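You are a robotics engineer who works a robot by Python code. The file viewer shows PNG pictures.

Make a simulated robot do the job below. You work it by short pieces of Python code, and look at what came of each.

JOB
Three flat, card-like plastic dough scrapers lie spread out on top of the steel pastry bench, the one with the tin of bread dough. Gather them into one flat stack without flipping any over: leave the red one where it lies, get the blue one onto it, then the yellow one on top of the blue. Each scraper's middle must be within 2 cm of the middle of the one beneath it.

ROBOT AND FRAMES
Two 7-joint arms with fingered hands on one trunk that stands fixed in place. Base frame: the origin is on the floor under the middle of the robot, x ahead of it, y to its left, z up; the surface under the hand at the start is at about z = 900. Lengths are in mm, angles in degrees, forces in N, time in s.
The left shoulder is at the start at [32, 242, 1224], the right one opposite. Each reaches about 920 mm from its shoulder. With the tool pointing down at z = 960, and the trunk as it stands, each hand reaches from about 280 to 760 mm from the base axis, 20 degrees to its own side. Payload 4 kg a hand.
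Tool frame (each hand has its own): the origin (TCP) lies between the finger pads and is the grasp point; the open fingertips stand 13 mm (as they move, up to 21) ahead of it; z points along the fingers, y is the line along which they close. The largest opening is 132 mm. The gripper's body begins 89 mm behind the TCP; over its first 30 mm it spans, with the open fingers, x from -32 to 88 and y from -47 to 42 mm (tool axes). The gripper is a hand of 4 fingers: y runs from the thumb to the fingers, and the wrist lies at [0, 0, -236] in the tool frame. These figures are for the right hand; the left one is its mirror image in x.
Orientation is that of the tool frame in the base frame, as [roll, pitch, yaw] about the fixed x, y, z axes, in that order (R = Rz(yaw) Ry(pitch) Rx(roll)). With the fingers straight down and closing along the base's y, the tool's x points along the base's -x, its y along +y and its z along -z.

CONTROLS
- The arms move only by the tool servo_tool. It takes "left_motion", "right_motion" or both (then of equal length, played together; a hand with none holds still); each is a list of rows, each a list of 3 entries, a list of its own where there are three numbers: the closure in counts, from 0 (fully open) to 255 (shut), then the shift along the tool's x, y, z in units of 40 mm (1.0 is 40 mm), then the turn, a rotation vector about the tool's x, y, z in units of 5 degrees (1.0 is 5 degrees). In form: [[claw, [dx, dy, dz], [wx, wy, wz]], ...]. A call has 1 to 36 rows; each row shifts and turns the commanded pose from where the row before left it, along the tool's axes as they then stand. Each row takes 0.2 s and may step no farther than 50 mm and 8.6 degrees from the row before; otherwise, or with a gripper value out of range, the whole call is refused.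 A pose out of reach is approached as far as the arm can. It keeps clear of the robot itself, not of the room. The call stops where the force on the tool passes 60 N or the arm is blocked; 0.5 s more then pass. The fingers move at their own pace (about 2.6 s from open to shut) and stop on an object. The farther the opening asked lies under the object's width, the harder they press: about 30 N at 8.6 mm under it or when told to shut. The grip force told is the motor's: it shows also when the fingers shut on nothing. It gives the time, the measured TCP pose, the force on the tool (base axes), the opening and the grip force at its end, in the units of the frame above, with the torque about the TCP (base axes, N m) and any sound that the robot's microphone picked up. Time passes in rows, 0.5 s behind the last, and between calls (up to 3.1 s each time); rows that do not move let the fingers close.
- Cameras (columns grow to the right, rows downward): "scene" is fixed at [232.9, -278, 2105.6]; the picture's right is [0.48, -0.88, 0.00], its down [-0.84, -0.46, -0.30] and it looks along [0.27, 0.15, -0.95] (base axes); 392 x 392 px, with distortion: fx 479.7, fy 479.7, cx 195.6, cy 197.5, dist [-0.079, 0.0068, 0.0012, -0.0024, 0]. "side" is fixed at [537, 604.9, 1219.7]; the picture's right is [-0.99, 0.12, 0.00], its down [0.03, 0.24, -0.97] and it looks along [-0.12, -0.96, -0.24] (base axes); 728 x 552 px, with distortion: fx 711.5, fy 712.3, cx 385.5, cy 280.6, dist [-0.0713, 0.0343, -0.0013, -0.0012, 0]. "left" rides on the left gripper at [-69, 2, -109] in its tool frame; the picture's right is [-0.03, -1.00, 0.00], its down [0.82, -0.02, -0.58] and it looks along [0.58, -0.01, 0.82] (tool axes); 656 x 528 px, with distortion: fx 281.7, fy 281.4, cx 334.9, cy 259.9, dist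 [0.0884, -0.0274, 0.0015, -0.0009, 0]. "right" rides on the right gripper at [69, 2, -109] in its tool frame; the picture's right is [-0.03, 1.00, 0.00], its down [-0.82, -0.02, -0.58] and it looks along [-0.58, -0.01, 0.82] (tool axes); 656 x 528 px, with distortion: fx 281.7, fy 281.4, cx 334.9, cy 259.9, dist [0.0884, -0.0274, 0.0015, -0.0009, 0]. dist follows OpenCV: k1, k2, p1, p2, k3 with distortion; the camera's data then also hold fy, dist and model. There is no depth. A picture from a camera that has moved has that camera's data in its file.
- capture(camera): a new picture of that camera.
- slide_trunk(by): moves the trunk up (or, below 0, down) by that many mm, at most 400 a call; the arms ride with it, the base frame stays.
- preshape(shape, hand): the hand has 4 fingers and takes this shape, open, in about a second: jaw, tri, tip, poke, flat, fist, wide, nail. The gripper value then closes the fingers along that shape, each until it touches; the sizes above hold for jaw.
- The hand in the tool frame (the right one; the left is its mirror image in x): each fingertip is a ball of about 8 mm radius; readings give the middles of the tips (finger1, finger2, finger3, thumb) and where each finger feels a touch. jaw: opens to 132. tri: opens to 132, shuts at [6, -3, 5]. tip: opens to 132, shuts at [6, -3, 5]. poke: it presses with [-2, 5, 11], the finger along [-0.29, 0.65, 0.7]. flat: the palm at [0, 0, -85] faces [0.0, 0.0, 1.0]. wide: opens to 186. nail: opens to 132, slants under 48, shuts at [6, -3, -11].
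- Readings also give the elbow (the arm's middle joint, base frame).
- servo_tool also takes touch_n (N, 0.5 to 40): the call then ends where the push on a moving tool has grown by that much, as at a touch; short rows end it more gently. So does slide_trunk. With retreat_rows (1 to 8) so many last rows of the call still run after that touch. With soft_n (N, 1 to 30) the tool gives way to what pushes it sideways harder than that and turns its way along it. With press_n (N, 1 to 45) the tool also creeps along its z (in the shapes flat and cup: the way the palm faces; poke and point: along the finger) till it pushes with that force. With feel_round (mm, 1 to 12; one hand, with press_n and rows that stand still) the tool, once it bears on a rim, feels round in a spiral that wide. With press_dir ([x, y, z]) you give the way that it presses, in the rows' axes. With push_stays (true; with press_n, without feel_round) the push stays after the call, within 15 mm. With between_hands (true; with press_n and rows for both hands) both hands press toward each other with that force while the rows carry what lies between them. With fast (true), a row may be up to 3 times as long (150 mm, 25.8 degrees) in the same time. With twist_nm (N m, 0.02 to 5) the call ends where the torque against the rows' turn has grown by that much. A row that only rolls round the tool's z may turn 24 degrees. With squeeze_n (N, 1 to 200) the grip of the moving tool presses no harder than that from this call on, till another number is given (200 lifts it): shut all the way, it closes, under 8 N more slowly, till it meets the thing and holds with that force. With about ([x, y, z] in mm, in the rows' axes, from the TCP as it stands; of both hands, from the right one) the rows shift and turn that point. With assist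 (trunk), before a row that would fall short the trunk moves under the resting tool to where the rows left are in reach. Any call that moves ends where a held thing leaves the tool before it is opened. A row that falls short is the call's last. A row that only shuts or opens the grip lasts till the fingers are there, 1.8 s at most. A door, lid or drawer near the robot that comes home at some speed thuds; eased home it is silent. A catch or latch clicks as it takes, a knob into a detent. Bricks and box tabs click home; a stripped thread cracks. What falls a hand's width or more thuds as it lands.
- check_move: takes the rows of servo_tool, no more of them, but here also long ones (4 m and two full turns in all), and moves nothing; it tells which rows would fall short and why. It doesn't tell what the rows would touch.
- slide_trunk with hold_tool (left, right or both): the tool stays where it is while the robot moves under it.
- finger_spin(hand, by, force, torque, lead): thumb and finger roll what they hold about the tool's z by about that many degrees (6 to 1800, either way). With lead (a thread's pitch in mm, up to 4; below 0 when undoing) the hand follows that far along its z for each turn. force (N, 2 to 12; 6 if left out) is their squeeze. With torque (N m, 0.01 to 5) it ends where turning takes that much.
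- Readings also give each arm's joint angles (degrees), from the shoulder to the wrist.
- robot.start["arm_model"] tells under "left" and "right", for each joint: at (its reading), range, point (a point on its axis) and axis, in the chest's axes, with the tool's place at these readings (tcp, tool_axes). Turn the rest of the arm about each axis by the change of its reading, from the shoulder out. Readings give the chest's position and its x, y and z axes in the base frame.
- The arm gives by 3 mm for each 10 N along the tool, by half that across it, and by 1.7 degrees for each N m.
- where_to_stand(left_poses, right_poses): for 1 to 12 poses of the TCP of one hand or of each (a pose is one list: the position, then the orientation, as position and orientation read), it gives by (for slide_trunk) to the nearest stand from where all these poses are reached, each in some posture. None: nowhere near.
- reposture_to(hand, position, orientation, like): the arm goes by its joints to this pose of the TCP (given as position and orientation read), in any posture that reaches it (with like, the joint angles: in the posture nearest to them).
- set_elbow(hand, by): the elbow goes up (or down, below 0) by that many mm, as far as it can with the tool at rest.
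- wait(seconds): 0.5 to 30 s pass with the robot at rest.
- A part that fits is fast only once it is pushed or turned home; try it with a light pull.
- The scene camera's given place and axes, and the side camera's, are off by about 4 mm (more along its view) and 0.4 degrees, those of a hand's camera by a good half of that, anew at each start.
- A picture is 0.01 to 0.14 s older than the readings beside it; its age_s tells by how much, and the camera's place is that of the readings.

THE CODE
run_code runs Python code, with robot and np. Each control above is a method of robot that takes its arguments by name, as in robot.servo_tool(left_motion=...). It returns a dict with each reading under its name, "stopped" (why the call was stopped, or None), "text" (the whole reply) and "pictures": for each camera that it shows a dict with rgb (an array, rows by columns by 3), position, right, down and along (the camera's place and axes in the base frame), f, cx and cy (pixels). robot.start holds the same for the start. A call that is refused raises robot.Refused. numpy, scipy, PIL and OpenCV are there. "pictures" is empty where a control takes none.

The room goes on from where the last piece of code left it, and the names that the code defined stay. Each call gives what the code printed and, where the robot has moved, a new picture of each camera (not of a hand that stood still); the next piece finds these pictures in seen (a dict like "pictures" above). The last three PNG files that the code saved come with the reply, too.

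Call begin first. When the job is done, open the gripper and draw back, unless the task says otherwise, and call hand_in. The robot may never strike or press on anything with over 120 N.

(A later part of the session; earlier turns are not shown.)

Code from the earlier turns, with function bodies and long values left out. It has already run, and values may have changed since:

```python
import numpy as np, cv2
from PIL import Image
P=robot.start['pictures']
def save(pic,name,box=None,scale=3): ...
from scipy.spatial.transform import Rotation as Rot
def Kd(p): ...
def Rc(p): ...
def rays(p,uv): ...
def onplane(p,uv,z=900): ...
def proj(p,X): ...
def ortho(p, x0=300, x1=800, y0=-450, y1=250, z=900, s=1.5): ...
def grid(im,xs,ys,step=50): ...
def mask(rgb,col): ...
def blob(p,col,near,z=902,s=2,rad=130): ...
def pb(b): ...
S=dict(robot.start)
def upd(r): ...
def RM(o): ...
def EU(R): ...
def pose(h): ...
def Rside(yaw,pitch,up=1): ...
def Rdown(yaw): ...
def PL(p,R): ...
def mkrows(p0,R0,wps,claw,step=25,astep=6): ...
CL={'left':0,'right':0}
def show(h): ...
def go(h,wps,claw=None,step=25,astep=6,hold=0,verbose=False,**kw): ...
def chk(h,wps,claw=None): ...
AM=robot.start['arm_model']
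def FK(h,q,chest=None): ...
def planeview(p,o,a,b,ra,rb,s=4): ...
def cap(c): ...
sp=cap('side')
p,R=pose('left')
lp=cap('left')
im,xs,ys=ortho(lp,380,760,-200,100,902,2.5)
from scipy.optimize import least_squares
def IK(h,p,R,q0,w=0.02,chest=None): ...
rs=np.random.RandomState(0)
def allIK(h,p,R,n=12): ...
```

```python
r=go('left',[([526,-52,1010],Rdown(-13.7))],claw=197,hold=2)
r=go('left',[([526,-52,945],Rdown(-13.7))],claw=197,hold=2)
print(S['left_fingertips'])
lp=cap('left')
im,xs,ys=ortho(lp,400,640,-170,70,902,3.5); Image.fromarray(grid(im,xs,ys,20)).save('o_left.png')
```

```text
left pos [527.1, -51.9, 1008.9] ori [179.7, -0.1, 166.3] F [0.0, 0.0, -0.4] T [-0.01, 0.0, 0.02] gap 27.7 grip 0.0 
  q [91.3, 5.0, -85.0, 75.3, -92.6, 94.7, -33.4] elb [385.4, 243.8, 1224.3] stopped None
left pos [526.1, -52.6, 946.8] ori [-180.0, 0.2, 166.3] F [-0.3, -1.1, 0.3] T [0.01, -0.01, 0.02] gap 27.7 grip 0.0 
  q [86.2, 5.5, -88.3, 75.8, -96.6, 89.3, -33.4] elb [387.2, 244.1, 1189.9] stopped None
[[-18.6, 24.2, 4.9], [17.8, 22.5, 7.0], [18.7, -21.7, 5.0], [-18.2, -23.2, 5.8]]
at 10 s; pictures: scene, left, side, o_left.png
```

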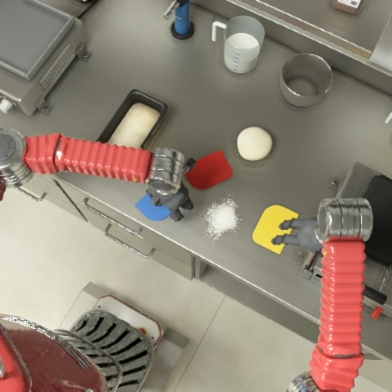

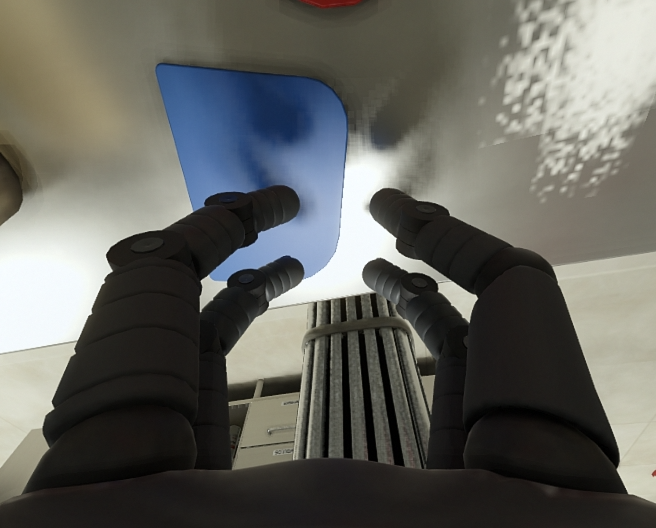

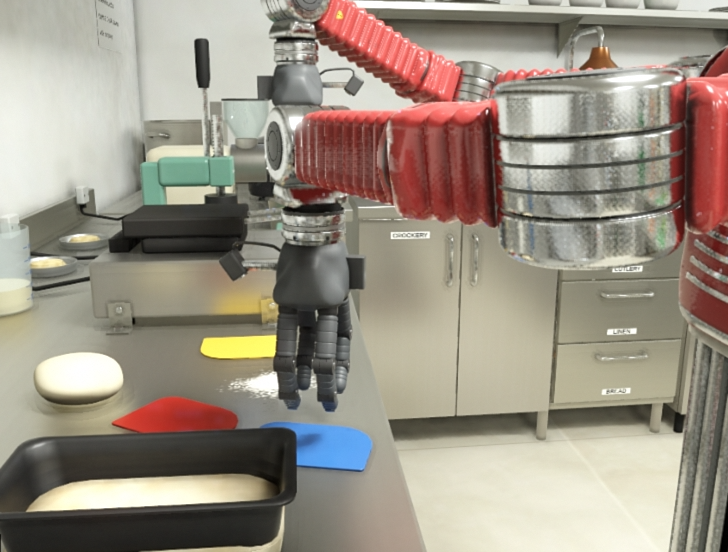

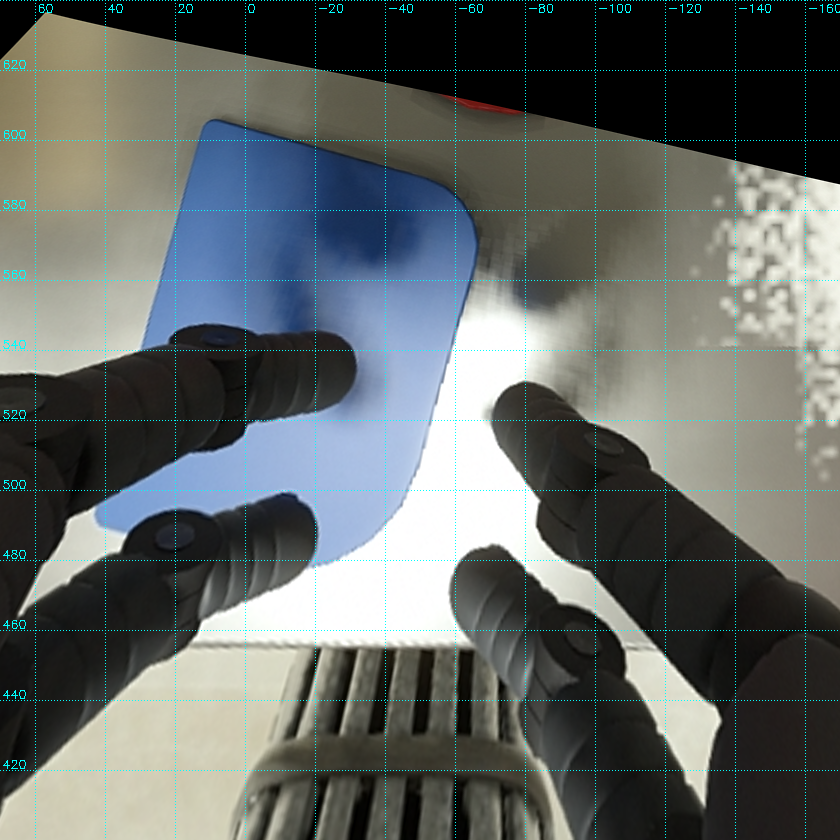

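```python
print(r['text'])
r=go('left',[([570,-12,1060],Rdown(-13.7))],hold=2)
def mask(rgb,col):
    a=np.asarray(rgb).astype(int); R_,G_,B_=a[...,0],a[...,1],a[...,2]
    if col=='red': m=(R_-np.maximum(G_,B_)>45)
    if col=='blue': m=(B_-R_>28)&(B_-G_>12)
    if col=='yellow': m=(np.minimum(R_,G_)-B_>62)&(R_-G_<45)
    return m.astype(np.uint8)
sc=cap('scene'); sd=cap('side'); lp=cap('left')
for nm,pp in [('scene0',P['scene']),('scene',sc),('side0',P['side']),('side',sd),('left',lp)]:
    for col,near in [('red',(655,-85)),('blue',(520,-30)),('yellow',(610,-310))]:
        print(nm,col,pb(blob(pp,col,near)))
im,xs,ys=ortho(lp,400,700,-170,100,902,3); Image.fromarray(grid(im,xs,ys,20)).save('o_left.png')
```

```text
clock: 10.1
left_position: [526.1, -52.6, 946.8]
left_orientation: [-180.0, 0.2, 166.3]
left_force: [-0.3, -1.1, 0.3]
left_mean force: [-0.1, -0.27, -0.52]
left_wrist_torque: [0.01, -0.01, 0.02]
left_finger_gap: 27.7
left_grip_force: 0.0
left_shape: jaw
left_fingertips: [[-18.6, 24.2, 4.9], [17.8, 22.5, 7.0], [18.7, -21.7, 5.0], [-18.2, -23.2, 5.8]]
left_joint angles: [86.2, 5.5, -88.3, 75.8, -96.6, 89.3, -33.4]
left_elbow: [387.2, 244.1, 1189.9]
right_position: [535.8, -392.9, 1122.2]
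right_orientation: [179.9, 0.0, -180.0]
right_force: [0.1, 0.5, 0.4]
right_mean force: [0.0, 0.44, 0.06]
right_wrist_torque: [0.0, -0.01, -0.02]
right_finger_gap: 131.9
right_grip_force: 0.1
right_shape: jaw
right_fingertips: [[18.6, 74.0, 5.5], [-18.0, 73.9, 5.3], [-18.0, -74.6, 4.9], [18.8, -73.8, 5.3]]
right_joint angles: [88.3, 54.2, -61.7, 85.4, -94.9, 114.6, 119.5]
right_elbow: [260.4, -513.5, 1226.7]
left joints allow a turn about the tool's z of: [130.0, -210.0]
trunk travel left (down, up): [-456.0, 300.0]
chest position: [13.1, 0.6, 1228.4]
chest axes: [[0.999, 0.0, -0.0456], [0.0, 1.0, 0.0], [0.0456, 0.0, 0.999]]
left pos [569.8, -8.9, 1060.6] ori [-180.0, 0.2, 166.3] F [-0.1, -0.2, 0.5] T [0.02, 0.0, 0.0] gap 27.7 grip 0.1 
  q [95.7, 7.5, -82.9, 68.5, -90.0, 97.9, -42.5] elb [384.6, 261.6, 1250.5] stopped None
scene0 red {'cen': array([650.7, -86.4], dtype=float32), 'area': 10341.5, 'rc': array([648.6, -87. ]), 'size': array([ 89. , 123.5]), 'ang': 55.3}
scene0 blue {'cen': array([491.3, -47.1], dtype=float32), 'area': 10131.5, 'rc': array([489.5, -48.2]), 'size': array([ 87.9, 122.7]), 'ang': 76.0}
scene0 yellow {'cen': array([ 595.2, -306.4], dtype=float32), 'area': 8266.0, 'rc': array([ 596.8, -310.4]), 'size': array([122.3,  86.9]), 'ang': 1.4}
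scene red {'cen': array([650.5, -87.3], dtype=float32), 'area': 10018.5, 'rc': array([648.3, -87.1]), 'size': array([ 87.8, 123.2]), 'ang': 54.9}
scene blue {'cen': array([523.7, -12.1], dtype=float32), 'area': 9555.75, 'rc': array([525.6, -12.4]), 'size': array([ 88. , 122.8]), 'ang': 73.9}
scene yellow {'cen': array([ 595.2, -306.4], dtype=float32), 'area': 8274.25, 'rc': array([ 596.9, -310.5]), 'size': array([122.7,  87.3]), 'ang': 1.0}
side0 red {'cen': array([ 671. , -110.7], dtype=float32), 'area': 8975.25, 'rc': array([ 664.7, -101.9]), 'size': array([ 91.8, 126.6]), 'ang': 56.0}
side0 blue {'cen': array([499.9, -60.8], dtype=float32), 'area': 10039.75, 'rc': array([502.6, -61. ]), 'size': array([ 93.3, 123.6]), 'ang': 76.2}
side0 yellow {'cen': array([ 612.1, -332. ], dtype=float32), 'area': 11385.5, 'rc': array([ 613.8, -329.8]), 'size': array([123.7,  99.1]), 'ang': 0.9}
side red {'cen': array([ 670.7, -110.9], dtype=float32), 'area': 8863.5, 'rc': array([ 665. , -101.6]), 'size': array([ 91.5, 126.3]), 'ang': 55.5}
side blue {'cen': array([518.4, -21.5], dtype=float32), 'area': 6389.75, 'rc': array([537. , -23.7]), 'size': array([ 92.4, 120. ]), 'ang': 73.9}
side yellow {'cen': array([ 612. , -331.8], dtype=float32), 'area': 11442.5, 'rc': array([ 613.7, -329.3]), 'size': array([123.7, 100.1]), 'ang': 0.9}
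left red {'cen': array([636.2, -68.5], dtype=float32), 'area': 3945.25, 'rc': array([632.9, -68.4]), 'size': array([103. ,  50.2]), 'ang': 77.0}
left blue {'cen': array([543. ,  -8.4], dtype=float32), 'area': 9407.0, 'rc': array([539.8, -10.6]), 'size': array([ 86.1, 120.6]), 'ang': 74.3}
left yellow None
at 12 s; pictures: scene, left, side, o_left.png
```

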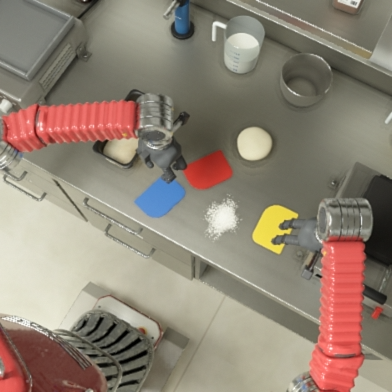

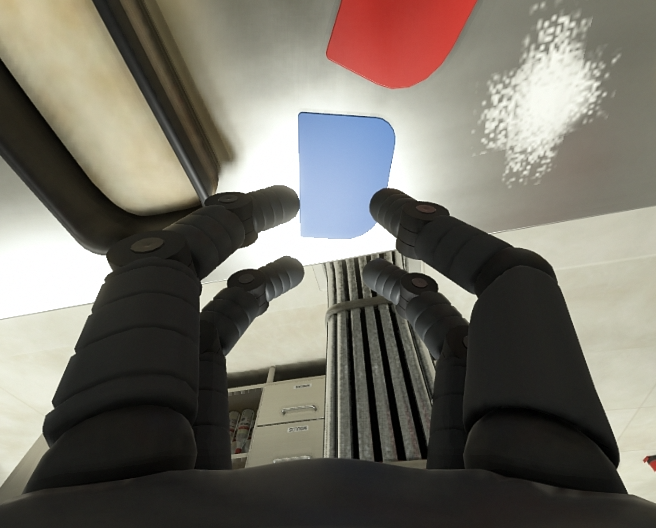

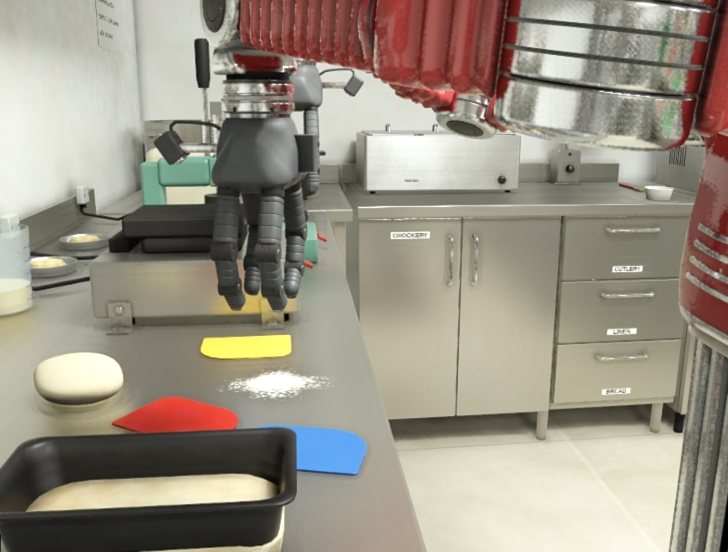

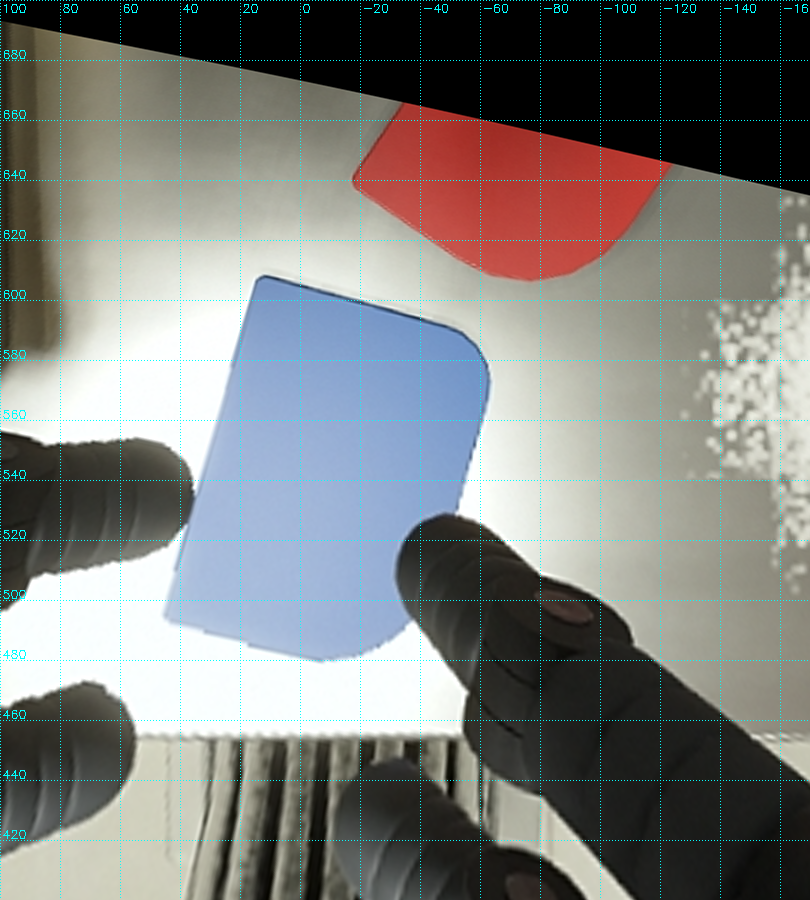

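```python
r=go('left',[([558,-16,935],Rdown(-15.7))],hold=2)
lp=cap('left'); print(pb(blob(lp,'blue',(540,-10))))
im,xs,ys=ortho(lp,420,660,-140,100,902,3.5); Image.fromarray(grid(im,xs,ys,20)).save('o_left.png')
```

```text
left pos [559.0, -17.4, 934.8] ori [-179.9, -0.1, 164.5] F [0.2, 0.0, 0.5] T [0.0, -0.01, 0.0] gap 27.7 grip 0.0 
  q [85.6, 7.5, -88.7, 70.5, -96.5, 88.2, -42.4] elb [384.1, 258.2, 1186.4] stopped None
{'cen': array([540.5, -11.1], dtype=float32), 'area': 7844.25, 'rc': array([538.4, -11.9]), 'size': array([ 86.6, 122.7]), 'ang': 74.1}
at 14 s; pictures: scene, left, side, o_left.png
```

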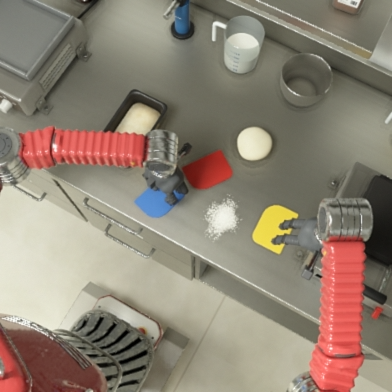

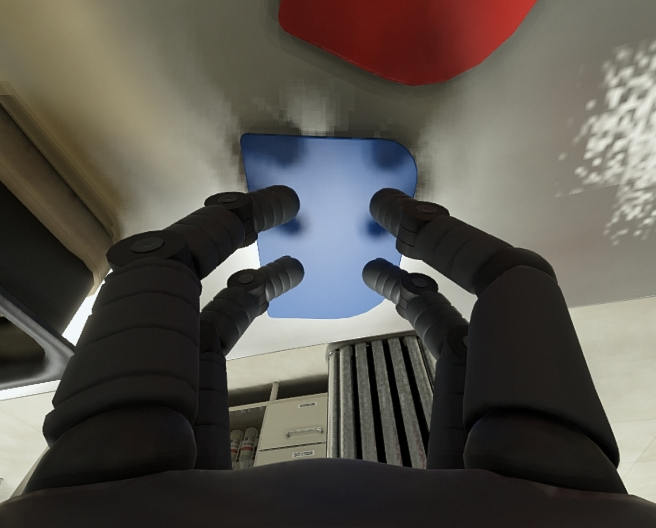

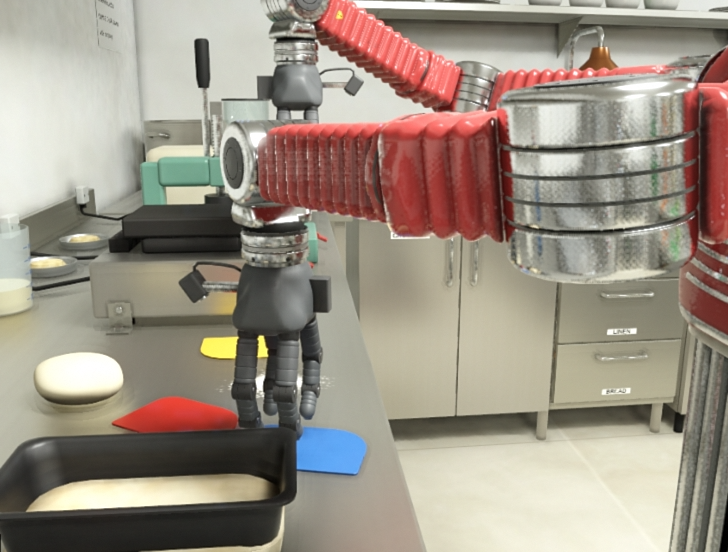

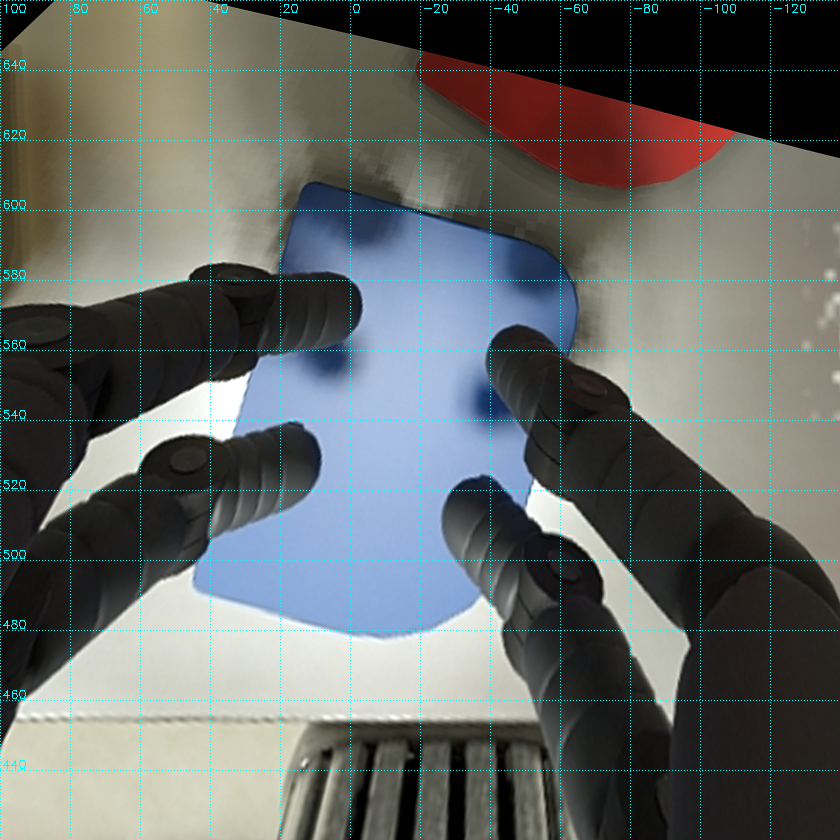

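```python
p,R=pose('left')
r=go('left',[([p[0],p[1],908],R)],step=2,touch_n=2)
print(S['left_fingertips'])
p,R=pose('left')
r=go('left',[([p[0]-35,p[1]-5,p[2]],Rdown(-10))],step=4,hold=0,press_n=5)
lp=cap('left'); print(pb(blob(lp,'blue',(510,-10))))
im,xs,ys=ortho(lp,380,620,-140,100,902,3.5); Image.fromarray(grid(im,xs,ys,20)).save('o_left.png')
```

```text
left pos [557.5, -19.0, 917.7] ori [180.0, -0.1, 164.5] F [-0.4, 0.8, -0.4] T [0.0, -0.01, 0.0] gap 28.3 grip 0.1 
  q [84.3, 7.4, -89.4, 70.2, -97.4, 86.8, -42.6] elb [382.4, 259.8, 1179.4] stopped stopped in row 11 (left hand): the force on the tool changed by as much as was asked; the commanded pose now lies on the row's line, as far along as the tool got
[[-18.6, 24.2, 4.9], [17.9, 23.0, 4.3], [17.8, -22.8, 4.2], [-18.2, -23.2, 5.8]]
left pos [524.4, -23.5, 916.5] ori [179.8, 0.1, 169.9] F [1.2, 0.1, 3.4] T [0.07, 0.03, 0.01] gap 32.0 grip 0.0 
  q [83.8, 9.7, -89.7, 79.3, -98.5, 87.2, -30.4] elb [383.4, 270.9, 1177.6] stopped None
{'cen': array([547.8, -15.9], dtype=float32), 'area': 7769.0, 'rc': array([539.5, -13.6]), 'size': array([ 91.4, 121.9]), 'ang': 74.2}
at 18 s; pictures: scene, left, side, o_left.png
```

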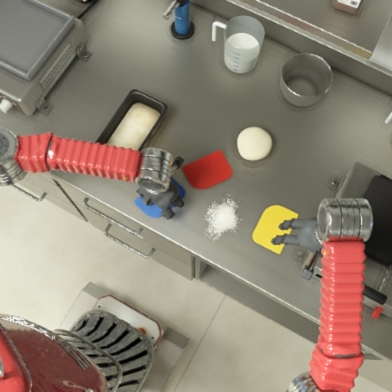

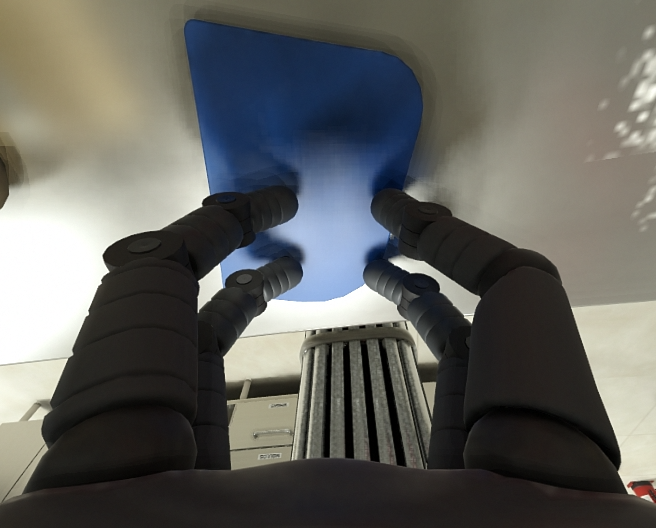

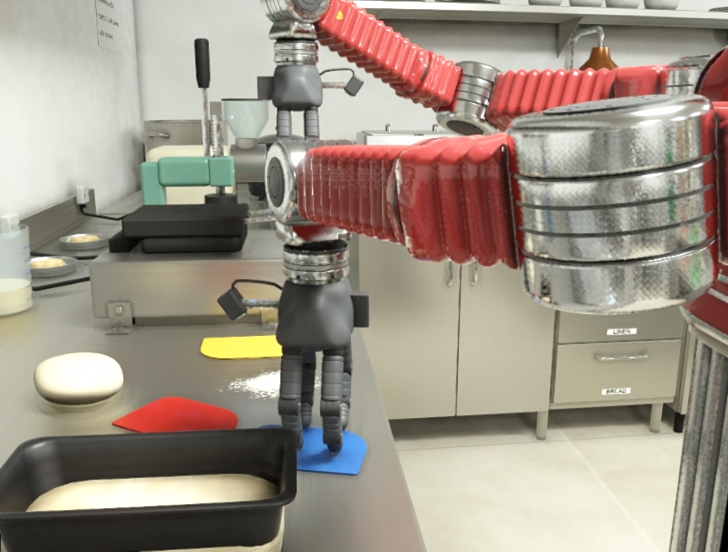

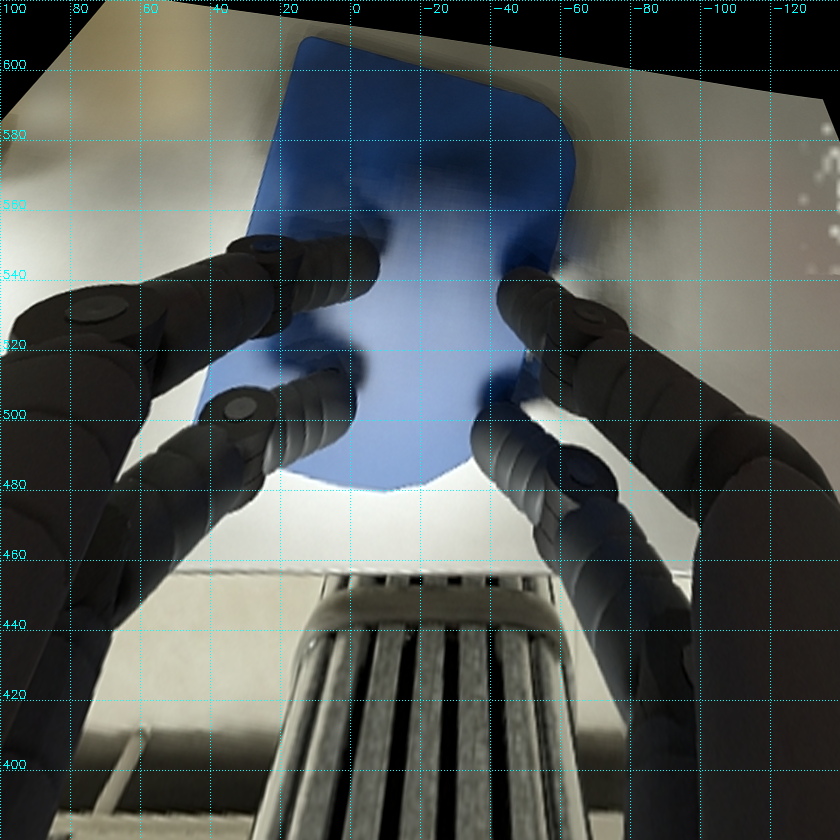

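```python
print(r['text'])
sd=cap('side')
save(sd,'side.png',(260,380,380,490),9)
save(sp,'side2.png',(280,230,370,300),11)
save(lp,'l.png',(230,160,450,310),5)
```

```text
clock: 18.4
left_position: [524.4, -23.5, 916.5]
left_orientation: [179.8, 0.1, 169.9]
left_force: [1.2, 0.1, 3.4]
left_wrist_torque: [0.07, 0.03, 0.01]
left_finger_gap: 32.0
left_grip_force: 0.0
left_shape: jaw
left_fingertips: [[-18.6, 24.2, 4.9], [17.9, 23.0, 4.3], [17.8, -22.8, 4.2], [-18.0, -22.7, 4.8]]
left_touch: [[-16.4, 22.8, 13.7], [18.9, 22.1, 14.6], [20.2, -21.6, 14.5], -]
left_joint angles: [83.8, 9.7, -89.7, 79.3, -98.5, 87.2, -30.4]
left_elbow: [383.4, 270.9, 1177.6]
right_position: [535.8, -393.0, 1121.6]
right_orientation: [179.9, 0.0, -180.0]
right_force: [-0.7, 0.0, 0.6]
right_wrist_torque: [-0.02, -0.01, 0.0]
right_finger_gap: 131.9
right_grip_force: 0.1
right_shape: jaw
right_fingertips: [[18.6, 74.0, 5.5], [-18.0, 73.9, 5.3], [-18.0, -74.6, 4.9], [18.8, -73.8, 5.3]]
right_joint angles: [88.3, 54.2, -61.7, 85.4, -94.9, 114.5, 119.5]
right_elbow: [260.4, -513.5, 1226.7]
left joints allow a turn about the tool's z of: [140.0, -210.0]
trunk travel left (down, up): [-456.0, 300.0]
chest position: [13.0, 0.5, 1228.4]
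chest axes: [[0.999, 0.0, -0.0455], [0.0, 1.0, 0.0001], [0.0455, -0.0001, 0.999]]
at 18 s; pictures: side.png, side2.png, l.png
```

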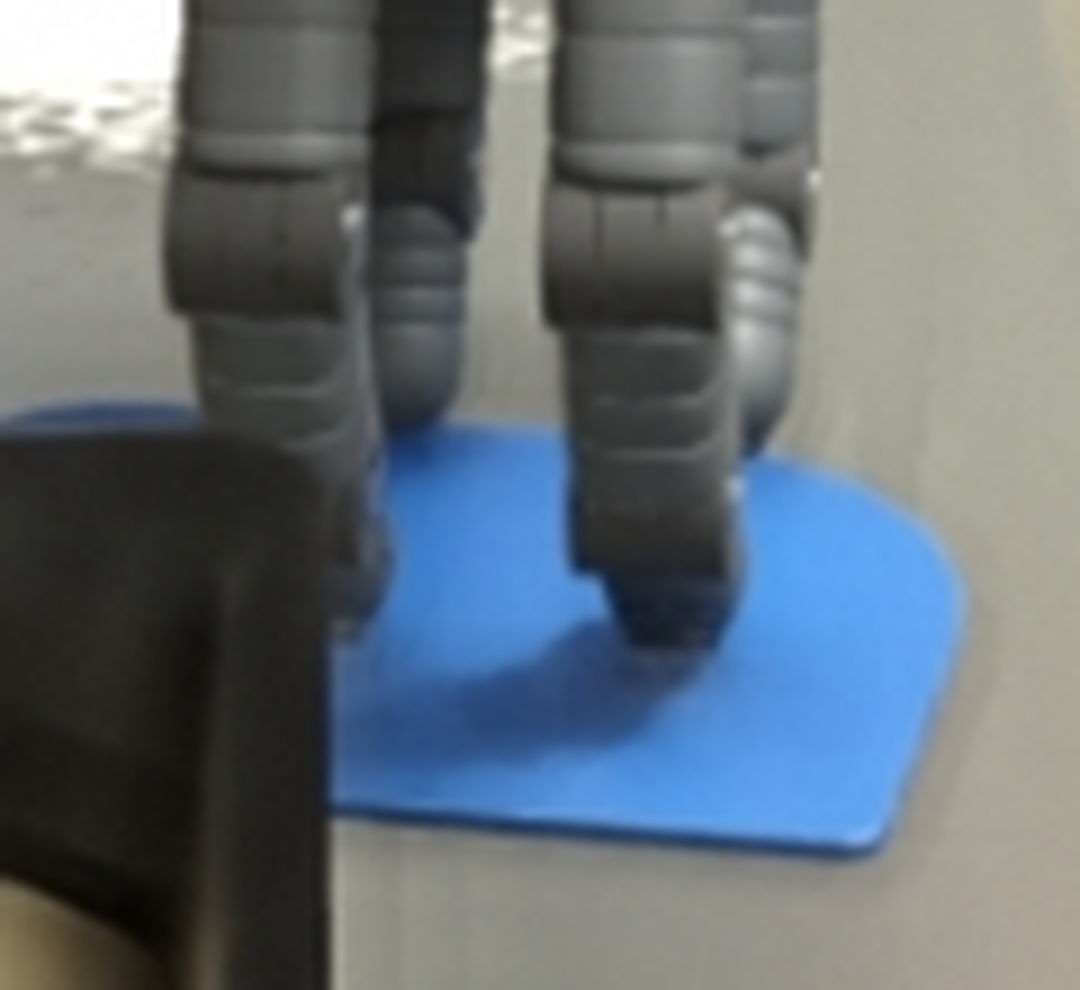

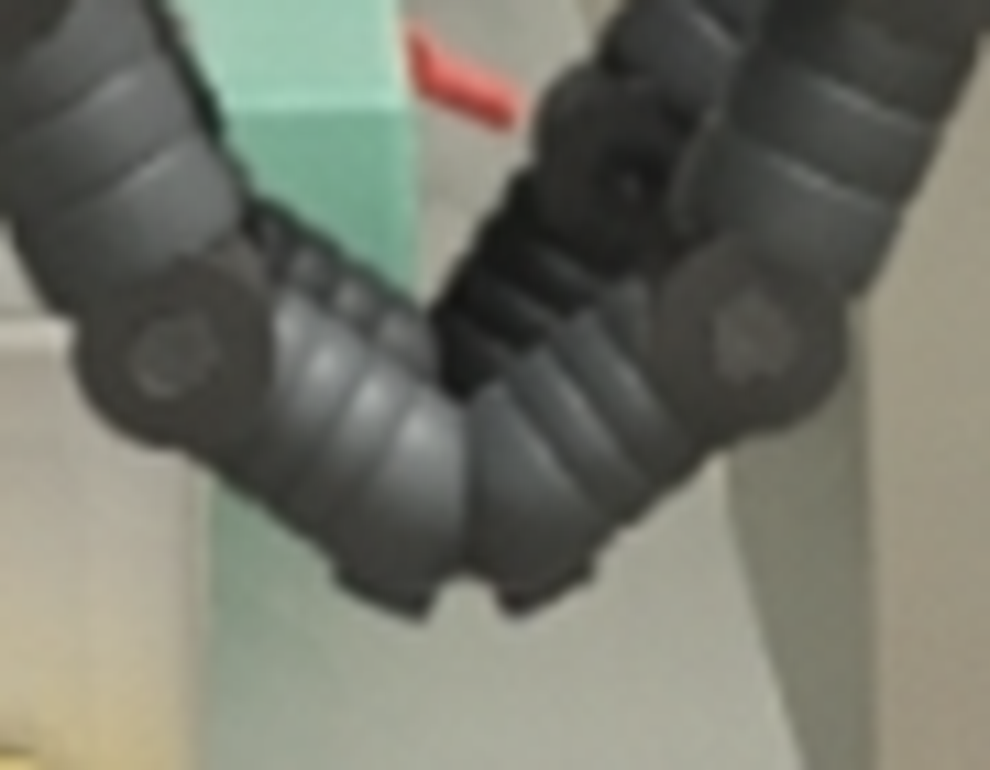

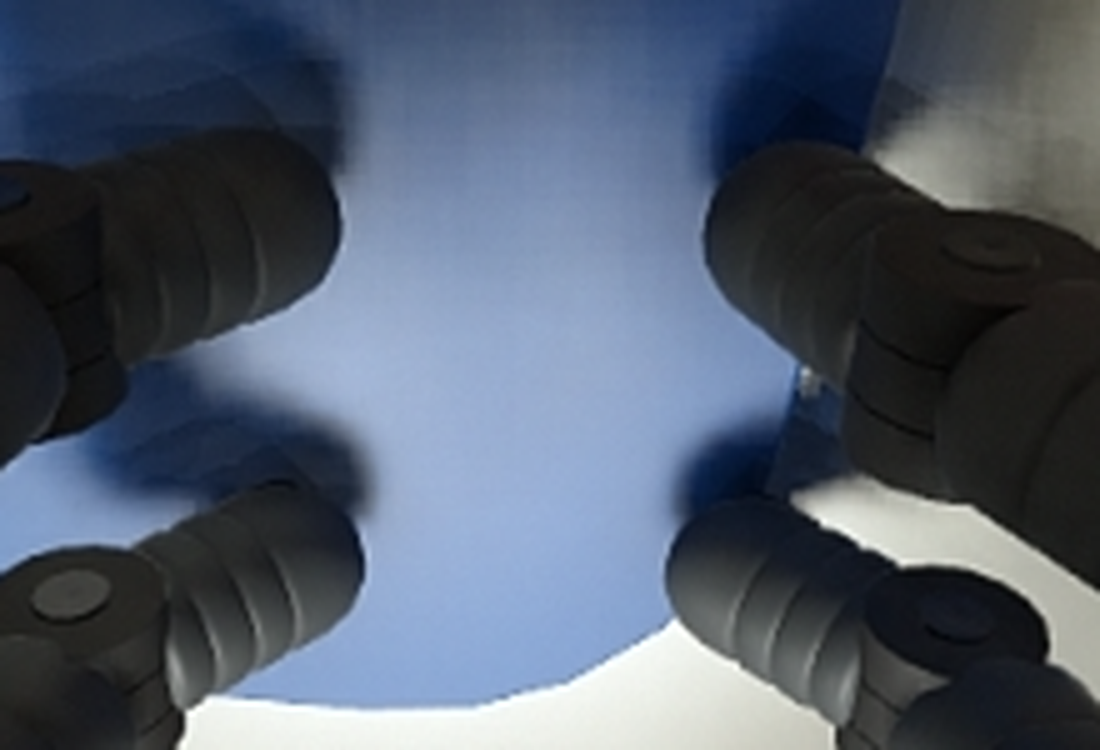

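```python
p,R=pose('left')
r=go('left',[([p[0],p[1],960],R),([520,-20,1040],Rdown(-90))])
r=go('left',[],claw=90,hold=3)
print(S['left_fingertips'])
sp=cap('side')
p,R=pose('left')
Image.fromarray(planeview(sp,p+R[:,0]*18,-R[:,1],R[:,2],(-90,90),(-110,30),6)).save('prof.png')
```

```text
left pos [519.3, -18.0, 1038.3] ori [-179.7, 0.2, 89.7] F [0.3, 0.9, 0.2] T [-0.04, -0.02, 0.0] gap 28.8 grip 0.0 
  q [93.9, 10.9, -84.2, 81.8, -89.2, 96.1, -109.2] elb [385.2, 280.0, 1240.4] stopped None
left pos [519.7, -18.5, 1038.2] ori [-179.6, 0.2, 89.9] F [0.0, 0.7, 0.2] T [0.04, -0.03, -0.02] gap 83.3 grip 0.0 
  q [93.9, 10.8, -84.2, 81.6, -89.2, 96.1, -109.2] elb [385.4, 277.1, 1240.6] stopped None
[[-17.7, 49.6, 6.5], [18.2, 50.8, 6.4], [18.5, -49.9, 6.1], [-16.7, -49.7, 6.7]]
at 24 s; pictures: scene, left, side, prof.png
```

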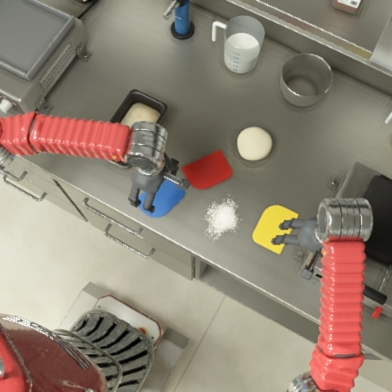

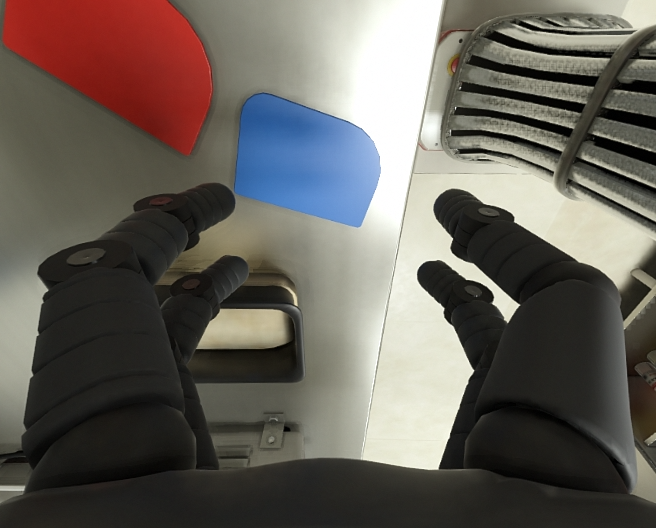

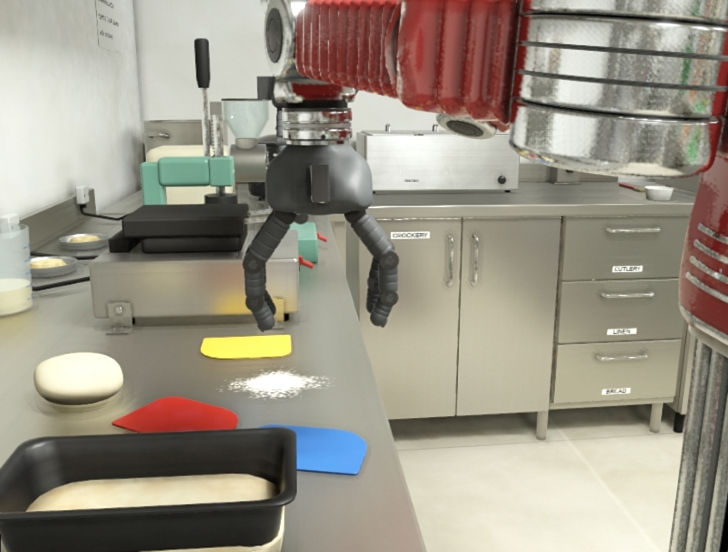

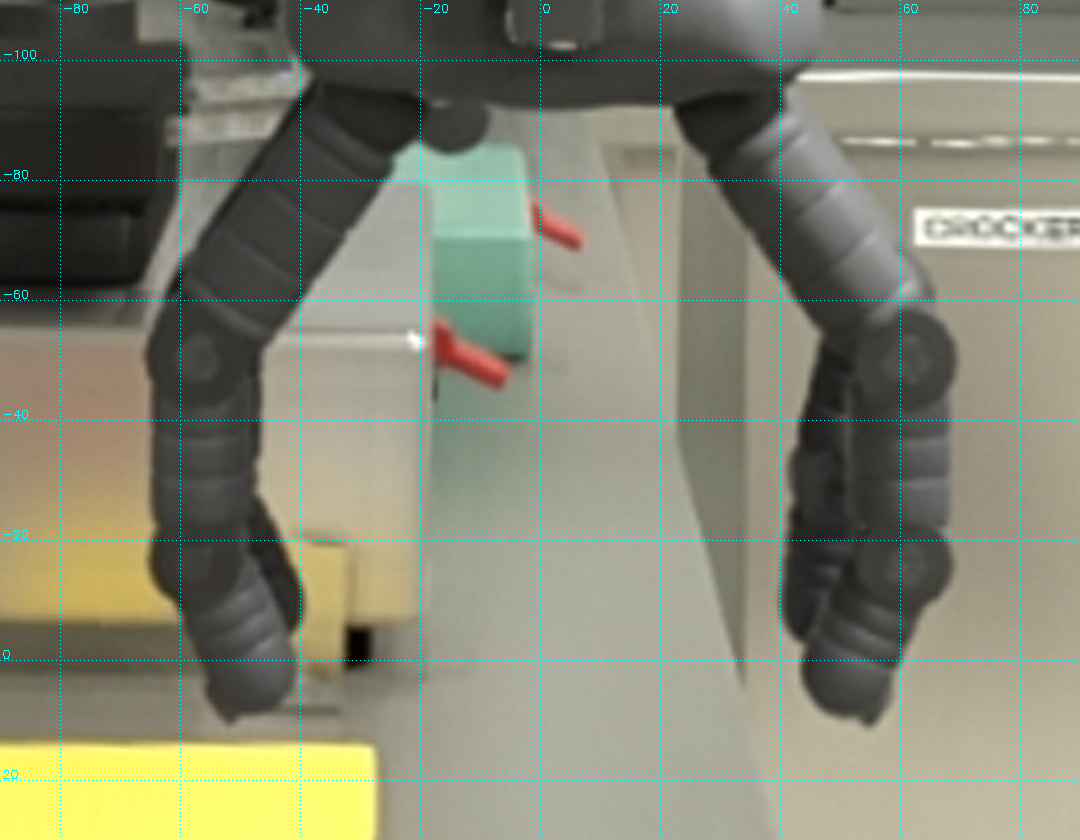

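```python
def dirv(a): return np.array([np.cos(np.radians(a)),np.sin(np.radians(a)),0])
c=np.array([539.8,-11.5,0])+9*dirv(-15.8)
r=go('left',[([c[0],c[1],1000],Rdown(-15.8))],claw=58,hold=1)
r=go('left',[([c[0],c[1],930],Rdown(-15.8))],claw=58,hold=2,step=15)
print(S['left_fingertips'])
lp=cap('left'); b=blob(lp,'blue',(540,-10));print(pb(b))
def tips(h):
    p,R=pose(h); return p+np.array(S[h+'_fingertips'])@R.T
def oview(pic,box,z=902,s=3.5,marks=(),name='o.png',step=20):
    im,xs,ys=ortho(pic,*box,z,s); im=grid(im,xs,ys,step)
    for m in marks:
        cv2.circle(im,(int((ys[0]-m[1])*s),int((xs[0]-m[0])*s)),int(8*s),(255,0,255),1)
    Image.fromarray(im).save(name)
oview(lp,(420,660,-140,100),marks=tips('left'))
```

```text
left pos [548.0, -15.6, 999.2] ori [179.9, 0.0, 164.3] F [-0.8, -0.8, 0.4] T [0.0, -0.02, -0.03] gap 102.5 grip 0.1 
  q [91.0, 9.5, -86.2, 75.8, -92.6, 93.1, -39.6] elb [384.1, 273.4, 1224.3] stopped None
left pos [548.9, -12.3, 931.1] ori [179.9, 0.2, 164.2] F [-0.1, 0.6, 0.3] T [-0.01, -0.04, -0.04] gap 102.5 grip 0.0 
  q [85.6, 9.5, -89.5, 74.6, -96.7, 87.6, -40.6] elb [382.8, 269.9, 1189.0] stopped None
[[-18.0, 58.7, 6.2], [17.6, 58.8, 6.2], [17.9, -59.4, 5.4], [-18.4, -59.4, 6.2]]
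{'cen': array([539.4, -10.9], dtype=float32), 'area': 10044.5, 'rc': array([537.6, -12. ]), 'size': array([ 86.5, 122. ]), 'ang': 74.1}
at 28 s; pictures: scene, left, side, o.png
```

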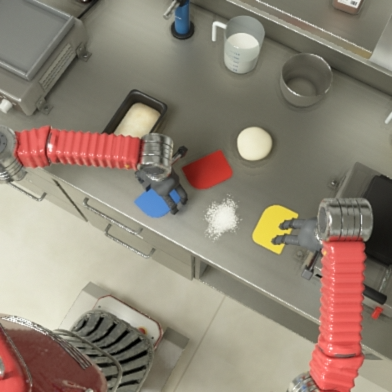

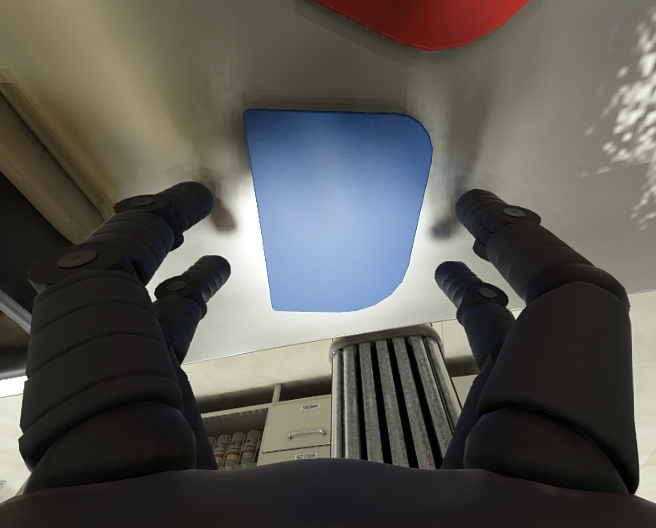

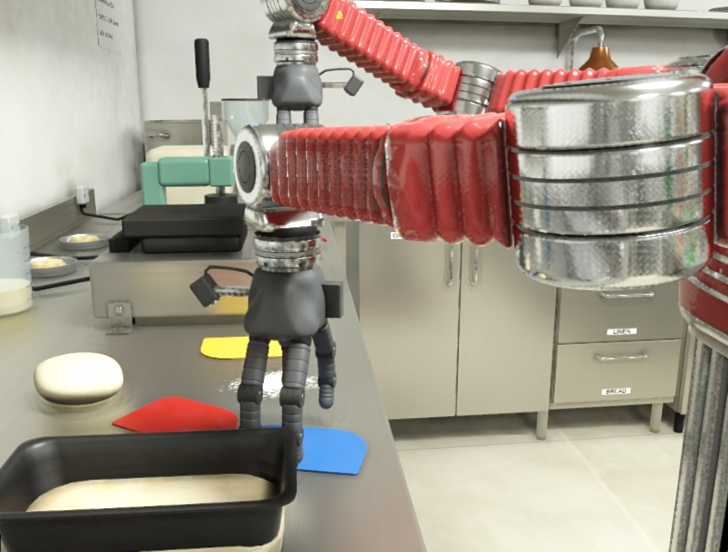

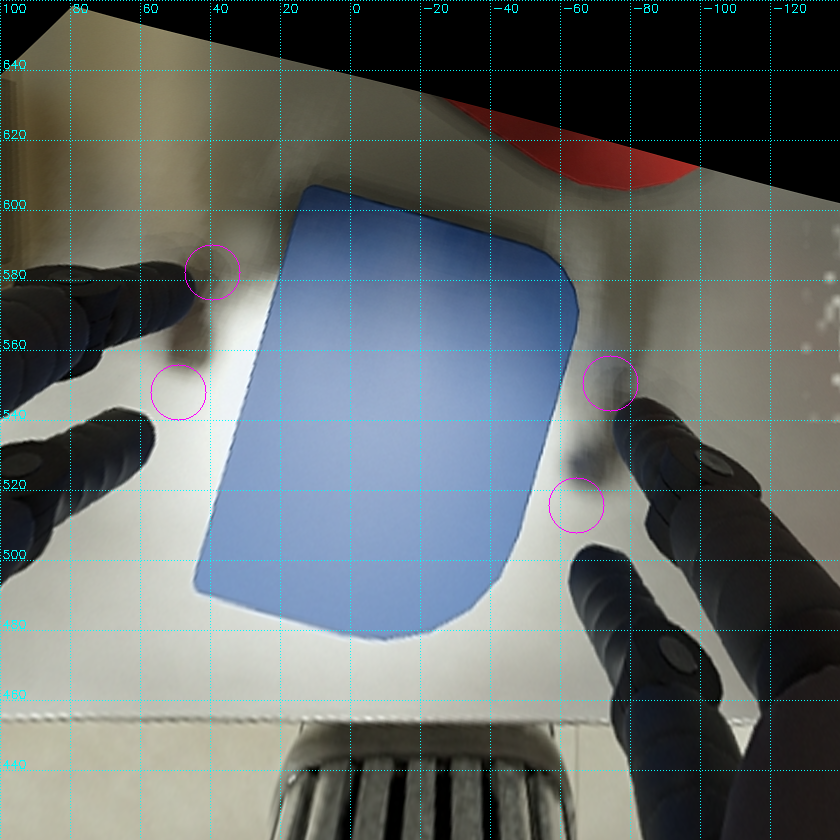

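```python
def brief(r,h):
    print('\n'.join(l for l in r['text'].split('\n') if not l.startswith(('right' if h=='left' else 'left','chest','trunk'))))
p,R=pose('left')
r=go('left',[([p[0]-1,p[1]-2,908],Rdown(-15.8))],step=2,touch_n=2); brief(r,'left')
r=go('left',[],hold=5,press_n=3); brief(r,'left')
r=go('left',[],claw=255,hold=6,press_n=3,squeeze_n=5); brief(r,'left')
lp=cap('left'); b=blob(lp,'blue',(540,-10));print(pb(b))
oview(lp,(420,660,-140,100),marks=tips('left'))
```

```text
left pos [548.5, -15.1, 913.2] ori [179.9, 0.2, 164.2] F [-0.2, 0.2, 0.6] T [-0.02, 0.03, -0.02] gap 103.2 grip 0.1 
  q [84.2, 9.0, -90.3, 73.9, -97.7, 86.1, -40.7] elb [384.8, 265.0, 1176.7] stopped stopped in row 11 (left hand): the force on the tool changed by as much as was asked; the commanded pose now lies on the row's line, as far along as the tool got
clock: 31.1
left_position: [548.5, -15.1, 913.2]
left_orientation: [179.9, 0.2, 164.2]
left_force: [-0.2, 0.2, 0.6]
left_wrist_torque: [-0.02, 0.03, -0.02]
left_finger_gap: 103.2
left_grip_force: 0.1
left_shape: jaw
left_fingertips: [[-18.0, 58.7, 6.2], [17.6, 58.8, 6.2], [18.3, -59.5, 4.1], [-18.4, -59.4, 6.2]]
left_touch: [-, -, [20.1, -62.7, 13.6], -]
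left_joint angles: [84.2, 9.0, -90.3, 73.9, -97.7, 86.1, -40.7]
left_elbow: [384.8, 265.0, 1176.7]
left joints allow a turn about the tool's z of: [130.0, -230.0]
stopped in row 11 (left hand): the force on the tool changed by as much as was asked; the commanded pose now lies on the row's line, as far along as the tool got
left pos [549.2, -14.7, 913.8] ori [-179.9, -0.1, 164.0] F [0.4, -0.6, 3.4] T [0.13, -0.12, 0.02] gap 102.1 grip 0.0 
  q [84.2, 8.8, -90.2, 73.3, -97.5, 86.2, -41.1] elb [382.3, 266.7, 1176.3] stopped None
clock: 32.5
left_position: [549.2, -14.7, 913.8]
left_orientation: [-179.9, -0.1, 164.0]
left_force: [0.4, -0.6, 3.4]
left_mean force: [-0.03, -0.22, 2.59]
left_wrist_torque: [0.13, -0.12, 0.02]
left_finger_gap: 102.1
left_grip_force: 0.0
left_shape: jaw
left_fingertips: [[-17.9, 59.4, 5.0], [18.2, 59.3, 4.9], [18.3, -59.5, 4.1], [-18.4, -59.4, 6.2]]
left_touch: [[-19.4, 62.7, 14.4], -, -, -]
left_joint angles: [84.2, 8.8, -90.2, 73.3, -97.5, 86.2, -41.1]
left_elbow: [382.3, 266.7, 1176.3]
left joints allow a turn about the tool's z of: [130.0, -230.0]
left pos [548.8, -14.5, 916.3] ori [-179.8, -0.1, 164.0] F [0.3, 0.6, 2.4] T [0.03, -0.06, -0.01] gap 65.0 grip 5.3 
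  q [84.3, 8.9, -90.1, 73.4, -97.3, 86.3, -41.1] elb [384.8, 268.2, 1180.8] stopped None
clock: 35.5
left_position: [548.8, -14.5, 916.3]
left_orientation: [-179.8, -0.1, 164.0]
left_force: [0.3, 0.6, 2.4]
left_mean force: [0.47, 1.5, 4.15]
left_wrist_torque: [0.03, -0.06, -0.01]
left_finger_gap: 65.0
left_grip_force: 5.3
left_shape: jaw
left_fingertips: [[-18.2, 40.2, 4.5], [18.4, 39.8, 5.0], [18.0, -43.0, 5.6], [-18.0, -39.0, 5.3]]
left_touch: [[-18.9, 41.0, 13.3], [15.7, 40.8, 14.3], [17.6, -42.9, 14.4], [-17.7, -41.9, 13.0]]
left_joint angles: [84.3, 8.9, -90.1, 73.4, -97.3, 86.3, -41.1]
left_elbow: [384.8, 268.2, 1180.8]
left joints allow a turn about the tool's z of: [130.0, -230.0]
{'cen': array([537.8, -12. ], dtype=float32), 'area': 9662.5, 'rc': array([536.4, -13.5]), 'size': array([ 87.4, 122.5]), 'ang': 74.1}
at 36 s; pictures: scene, left, side, o.png
```

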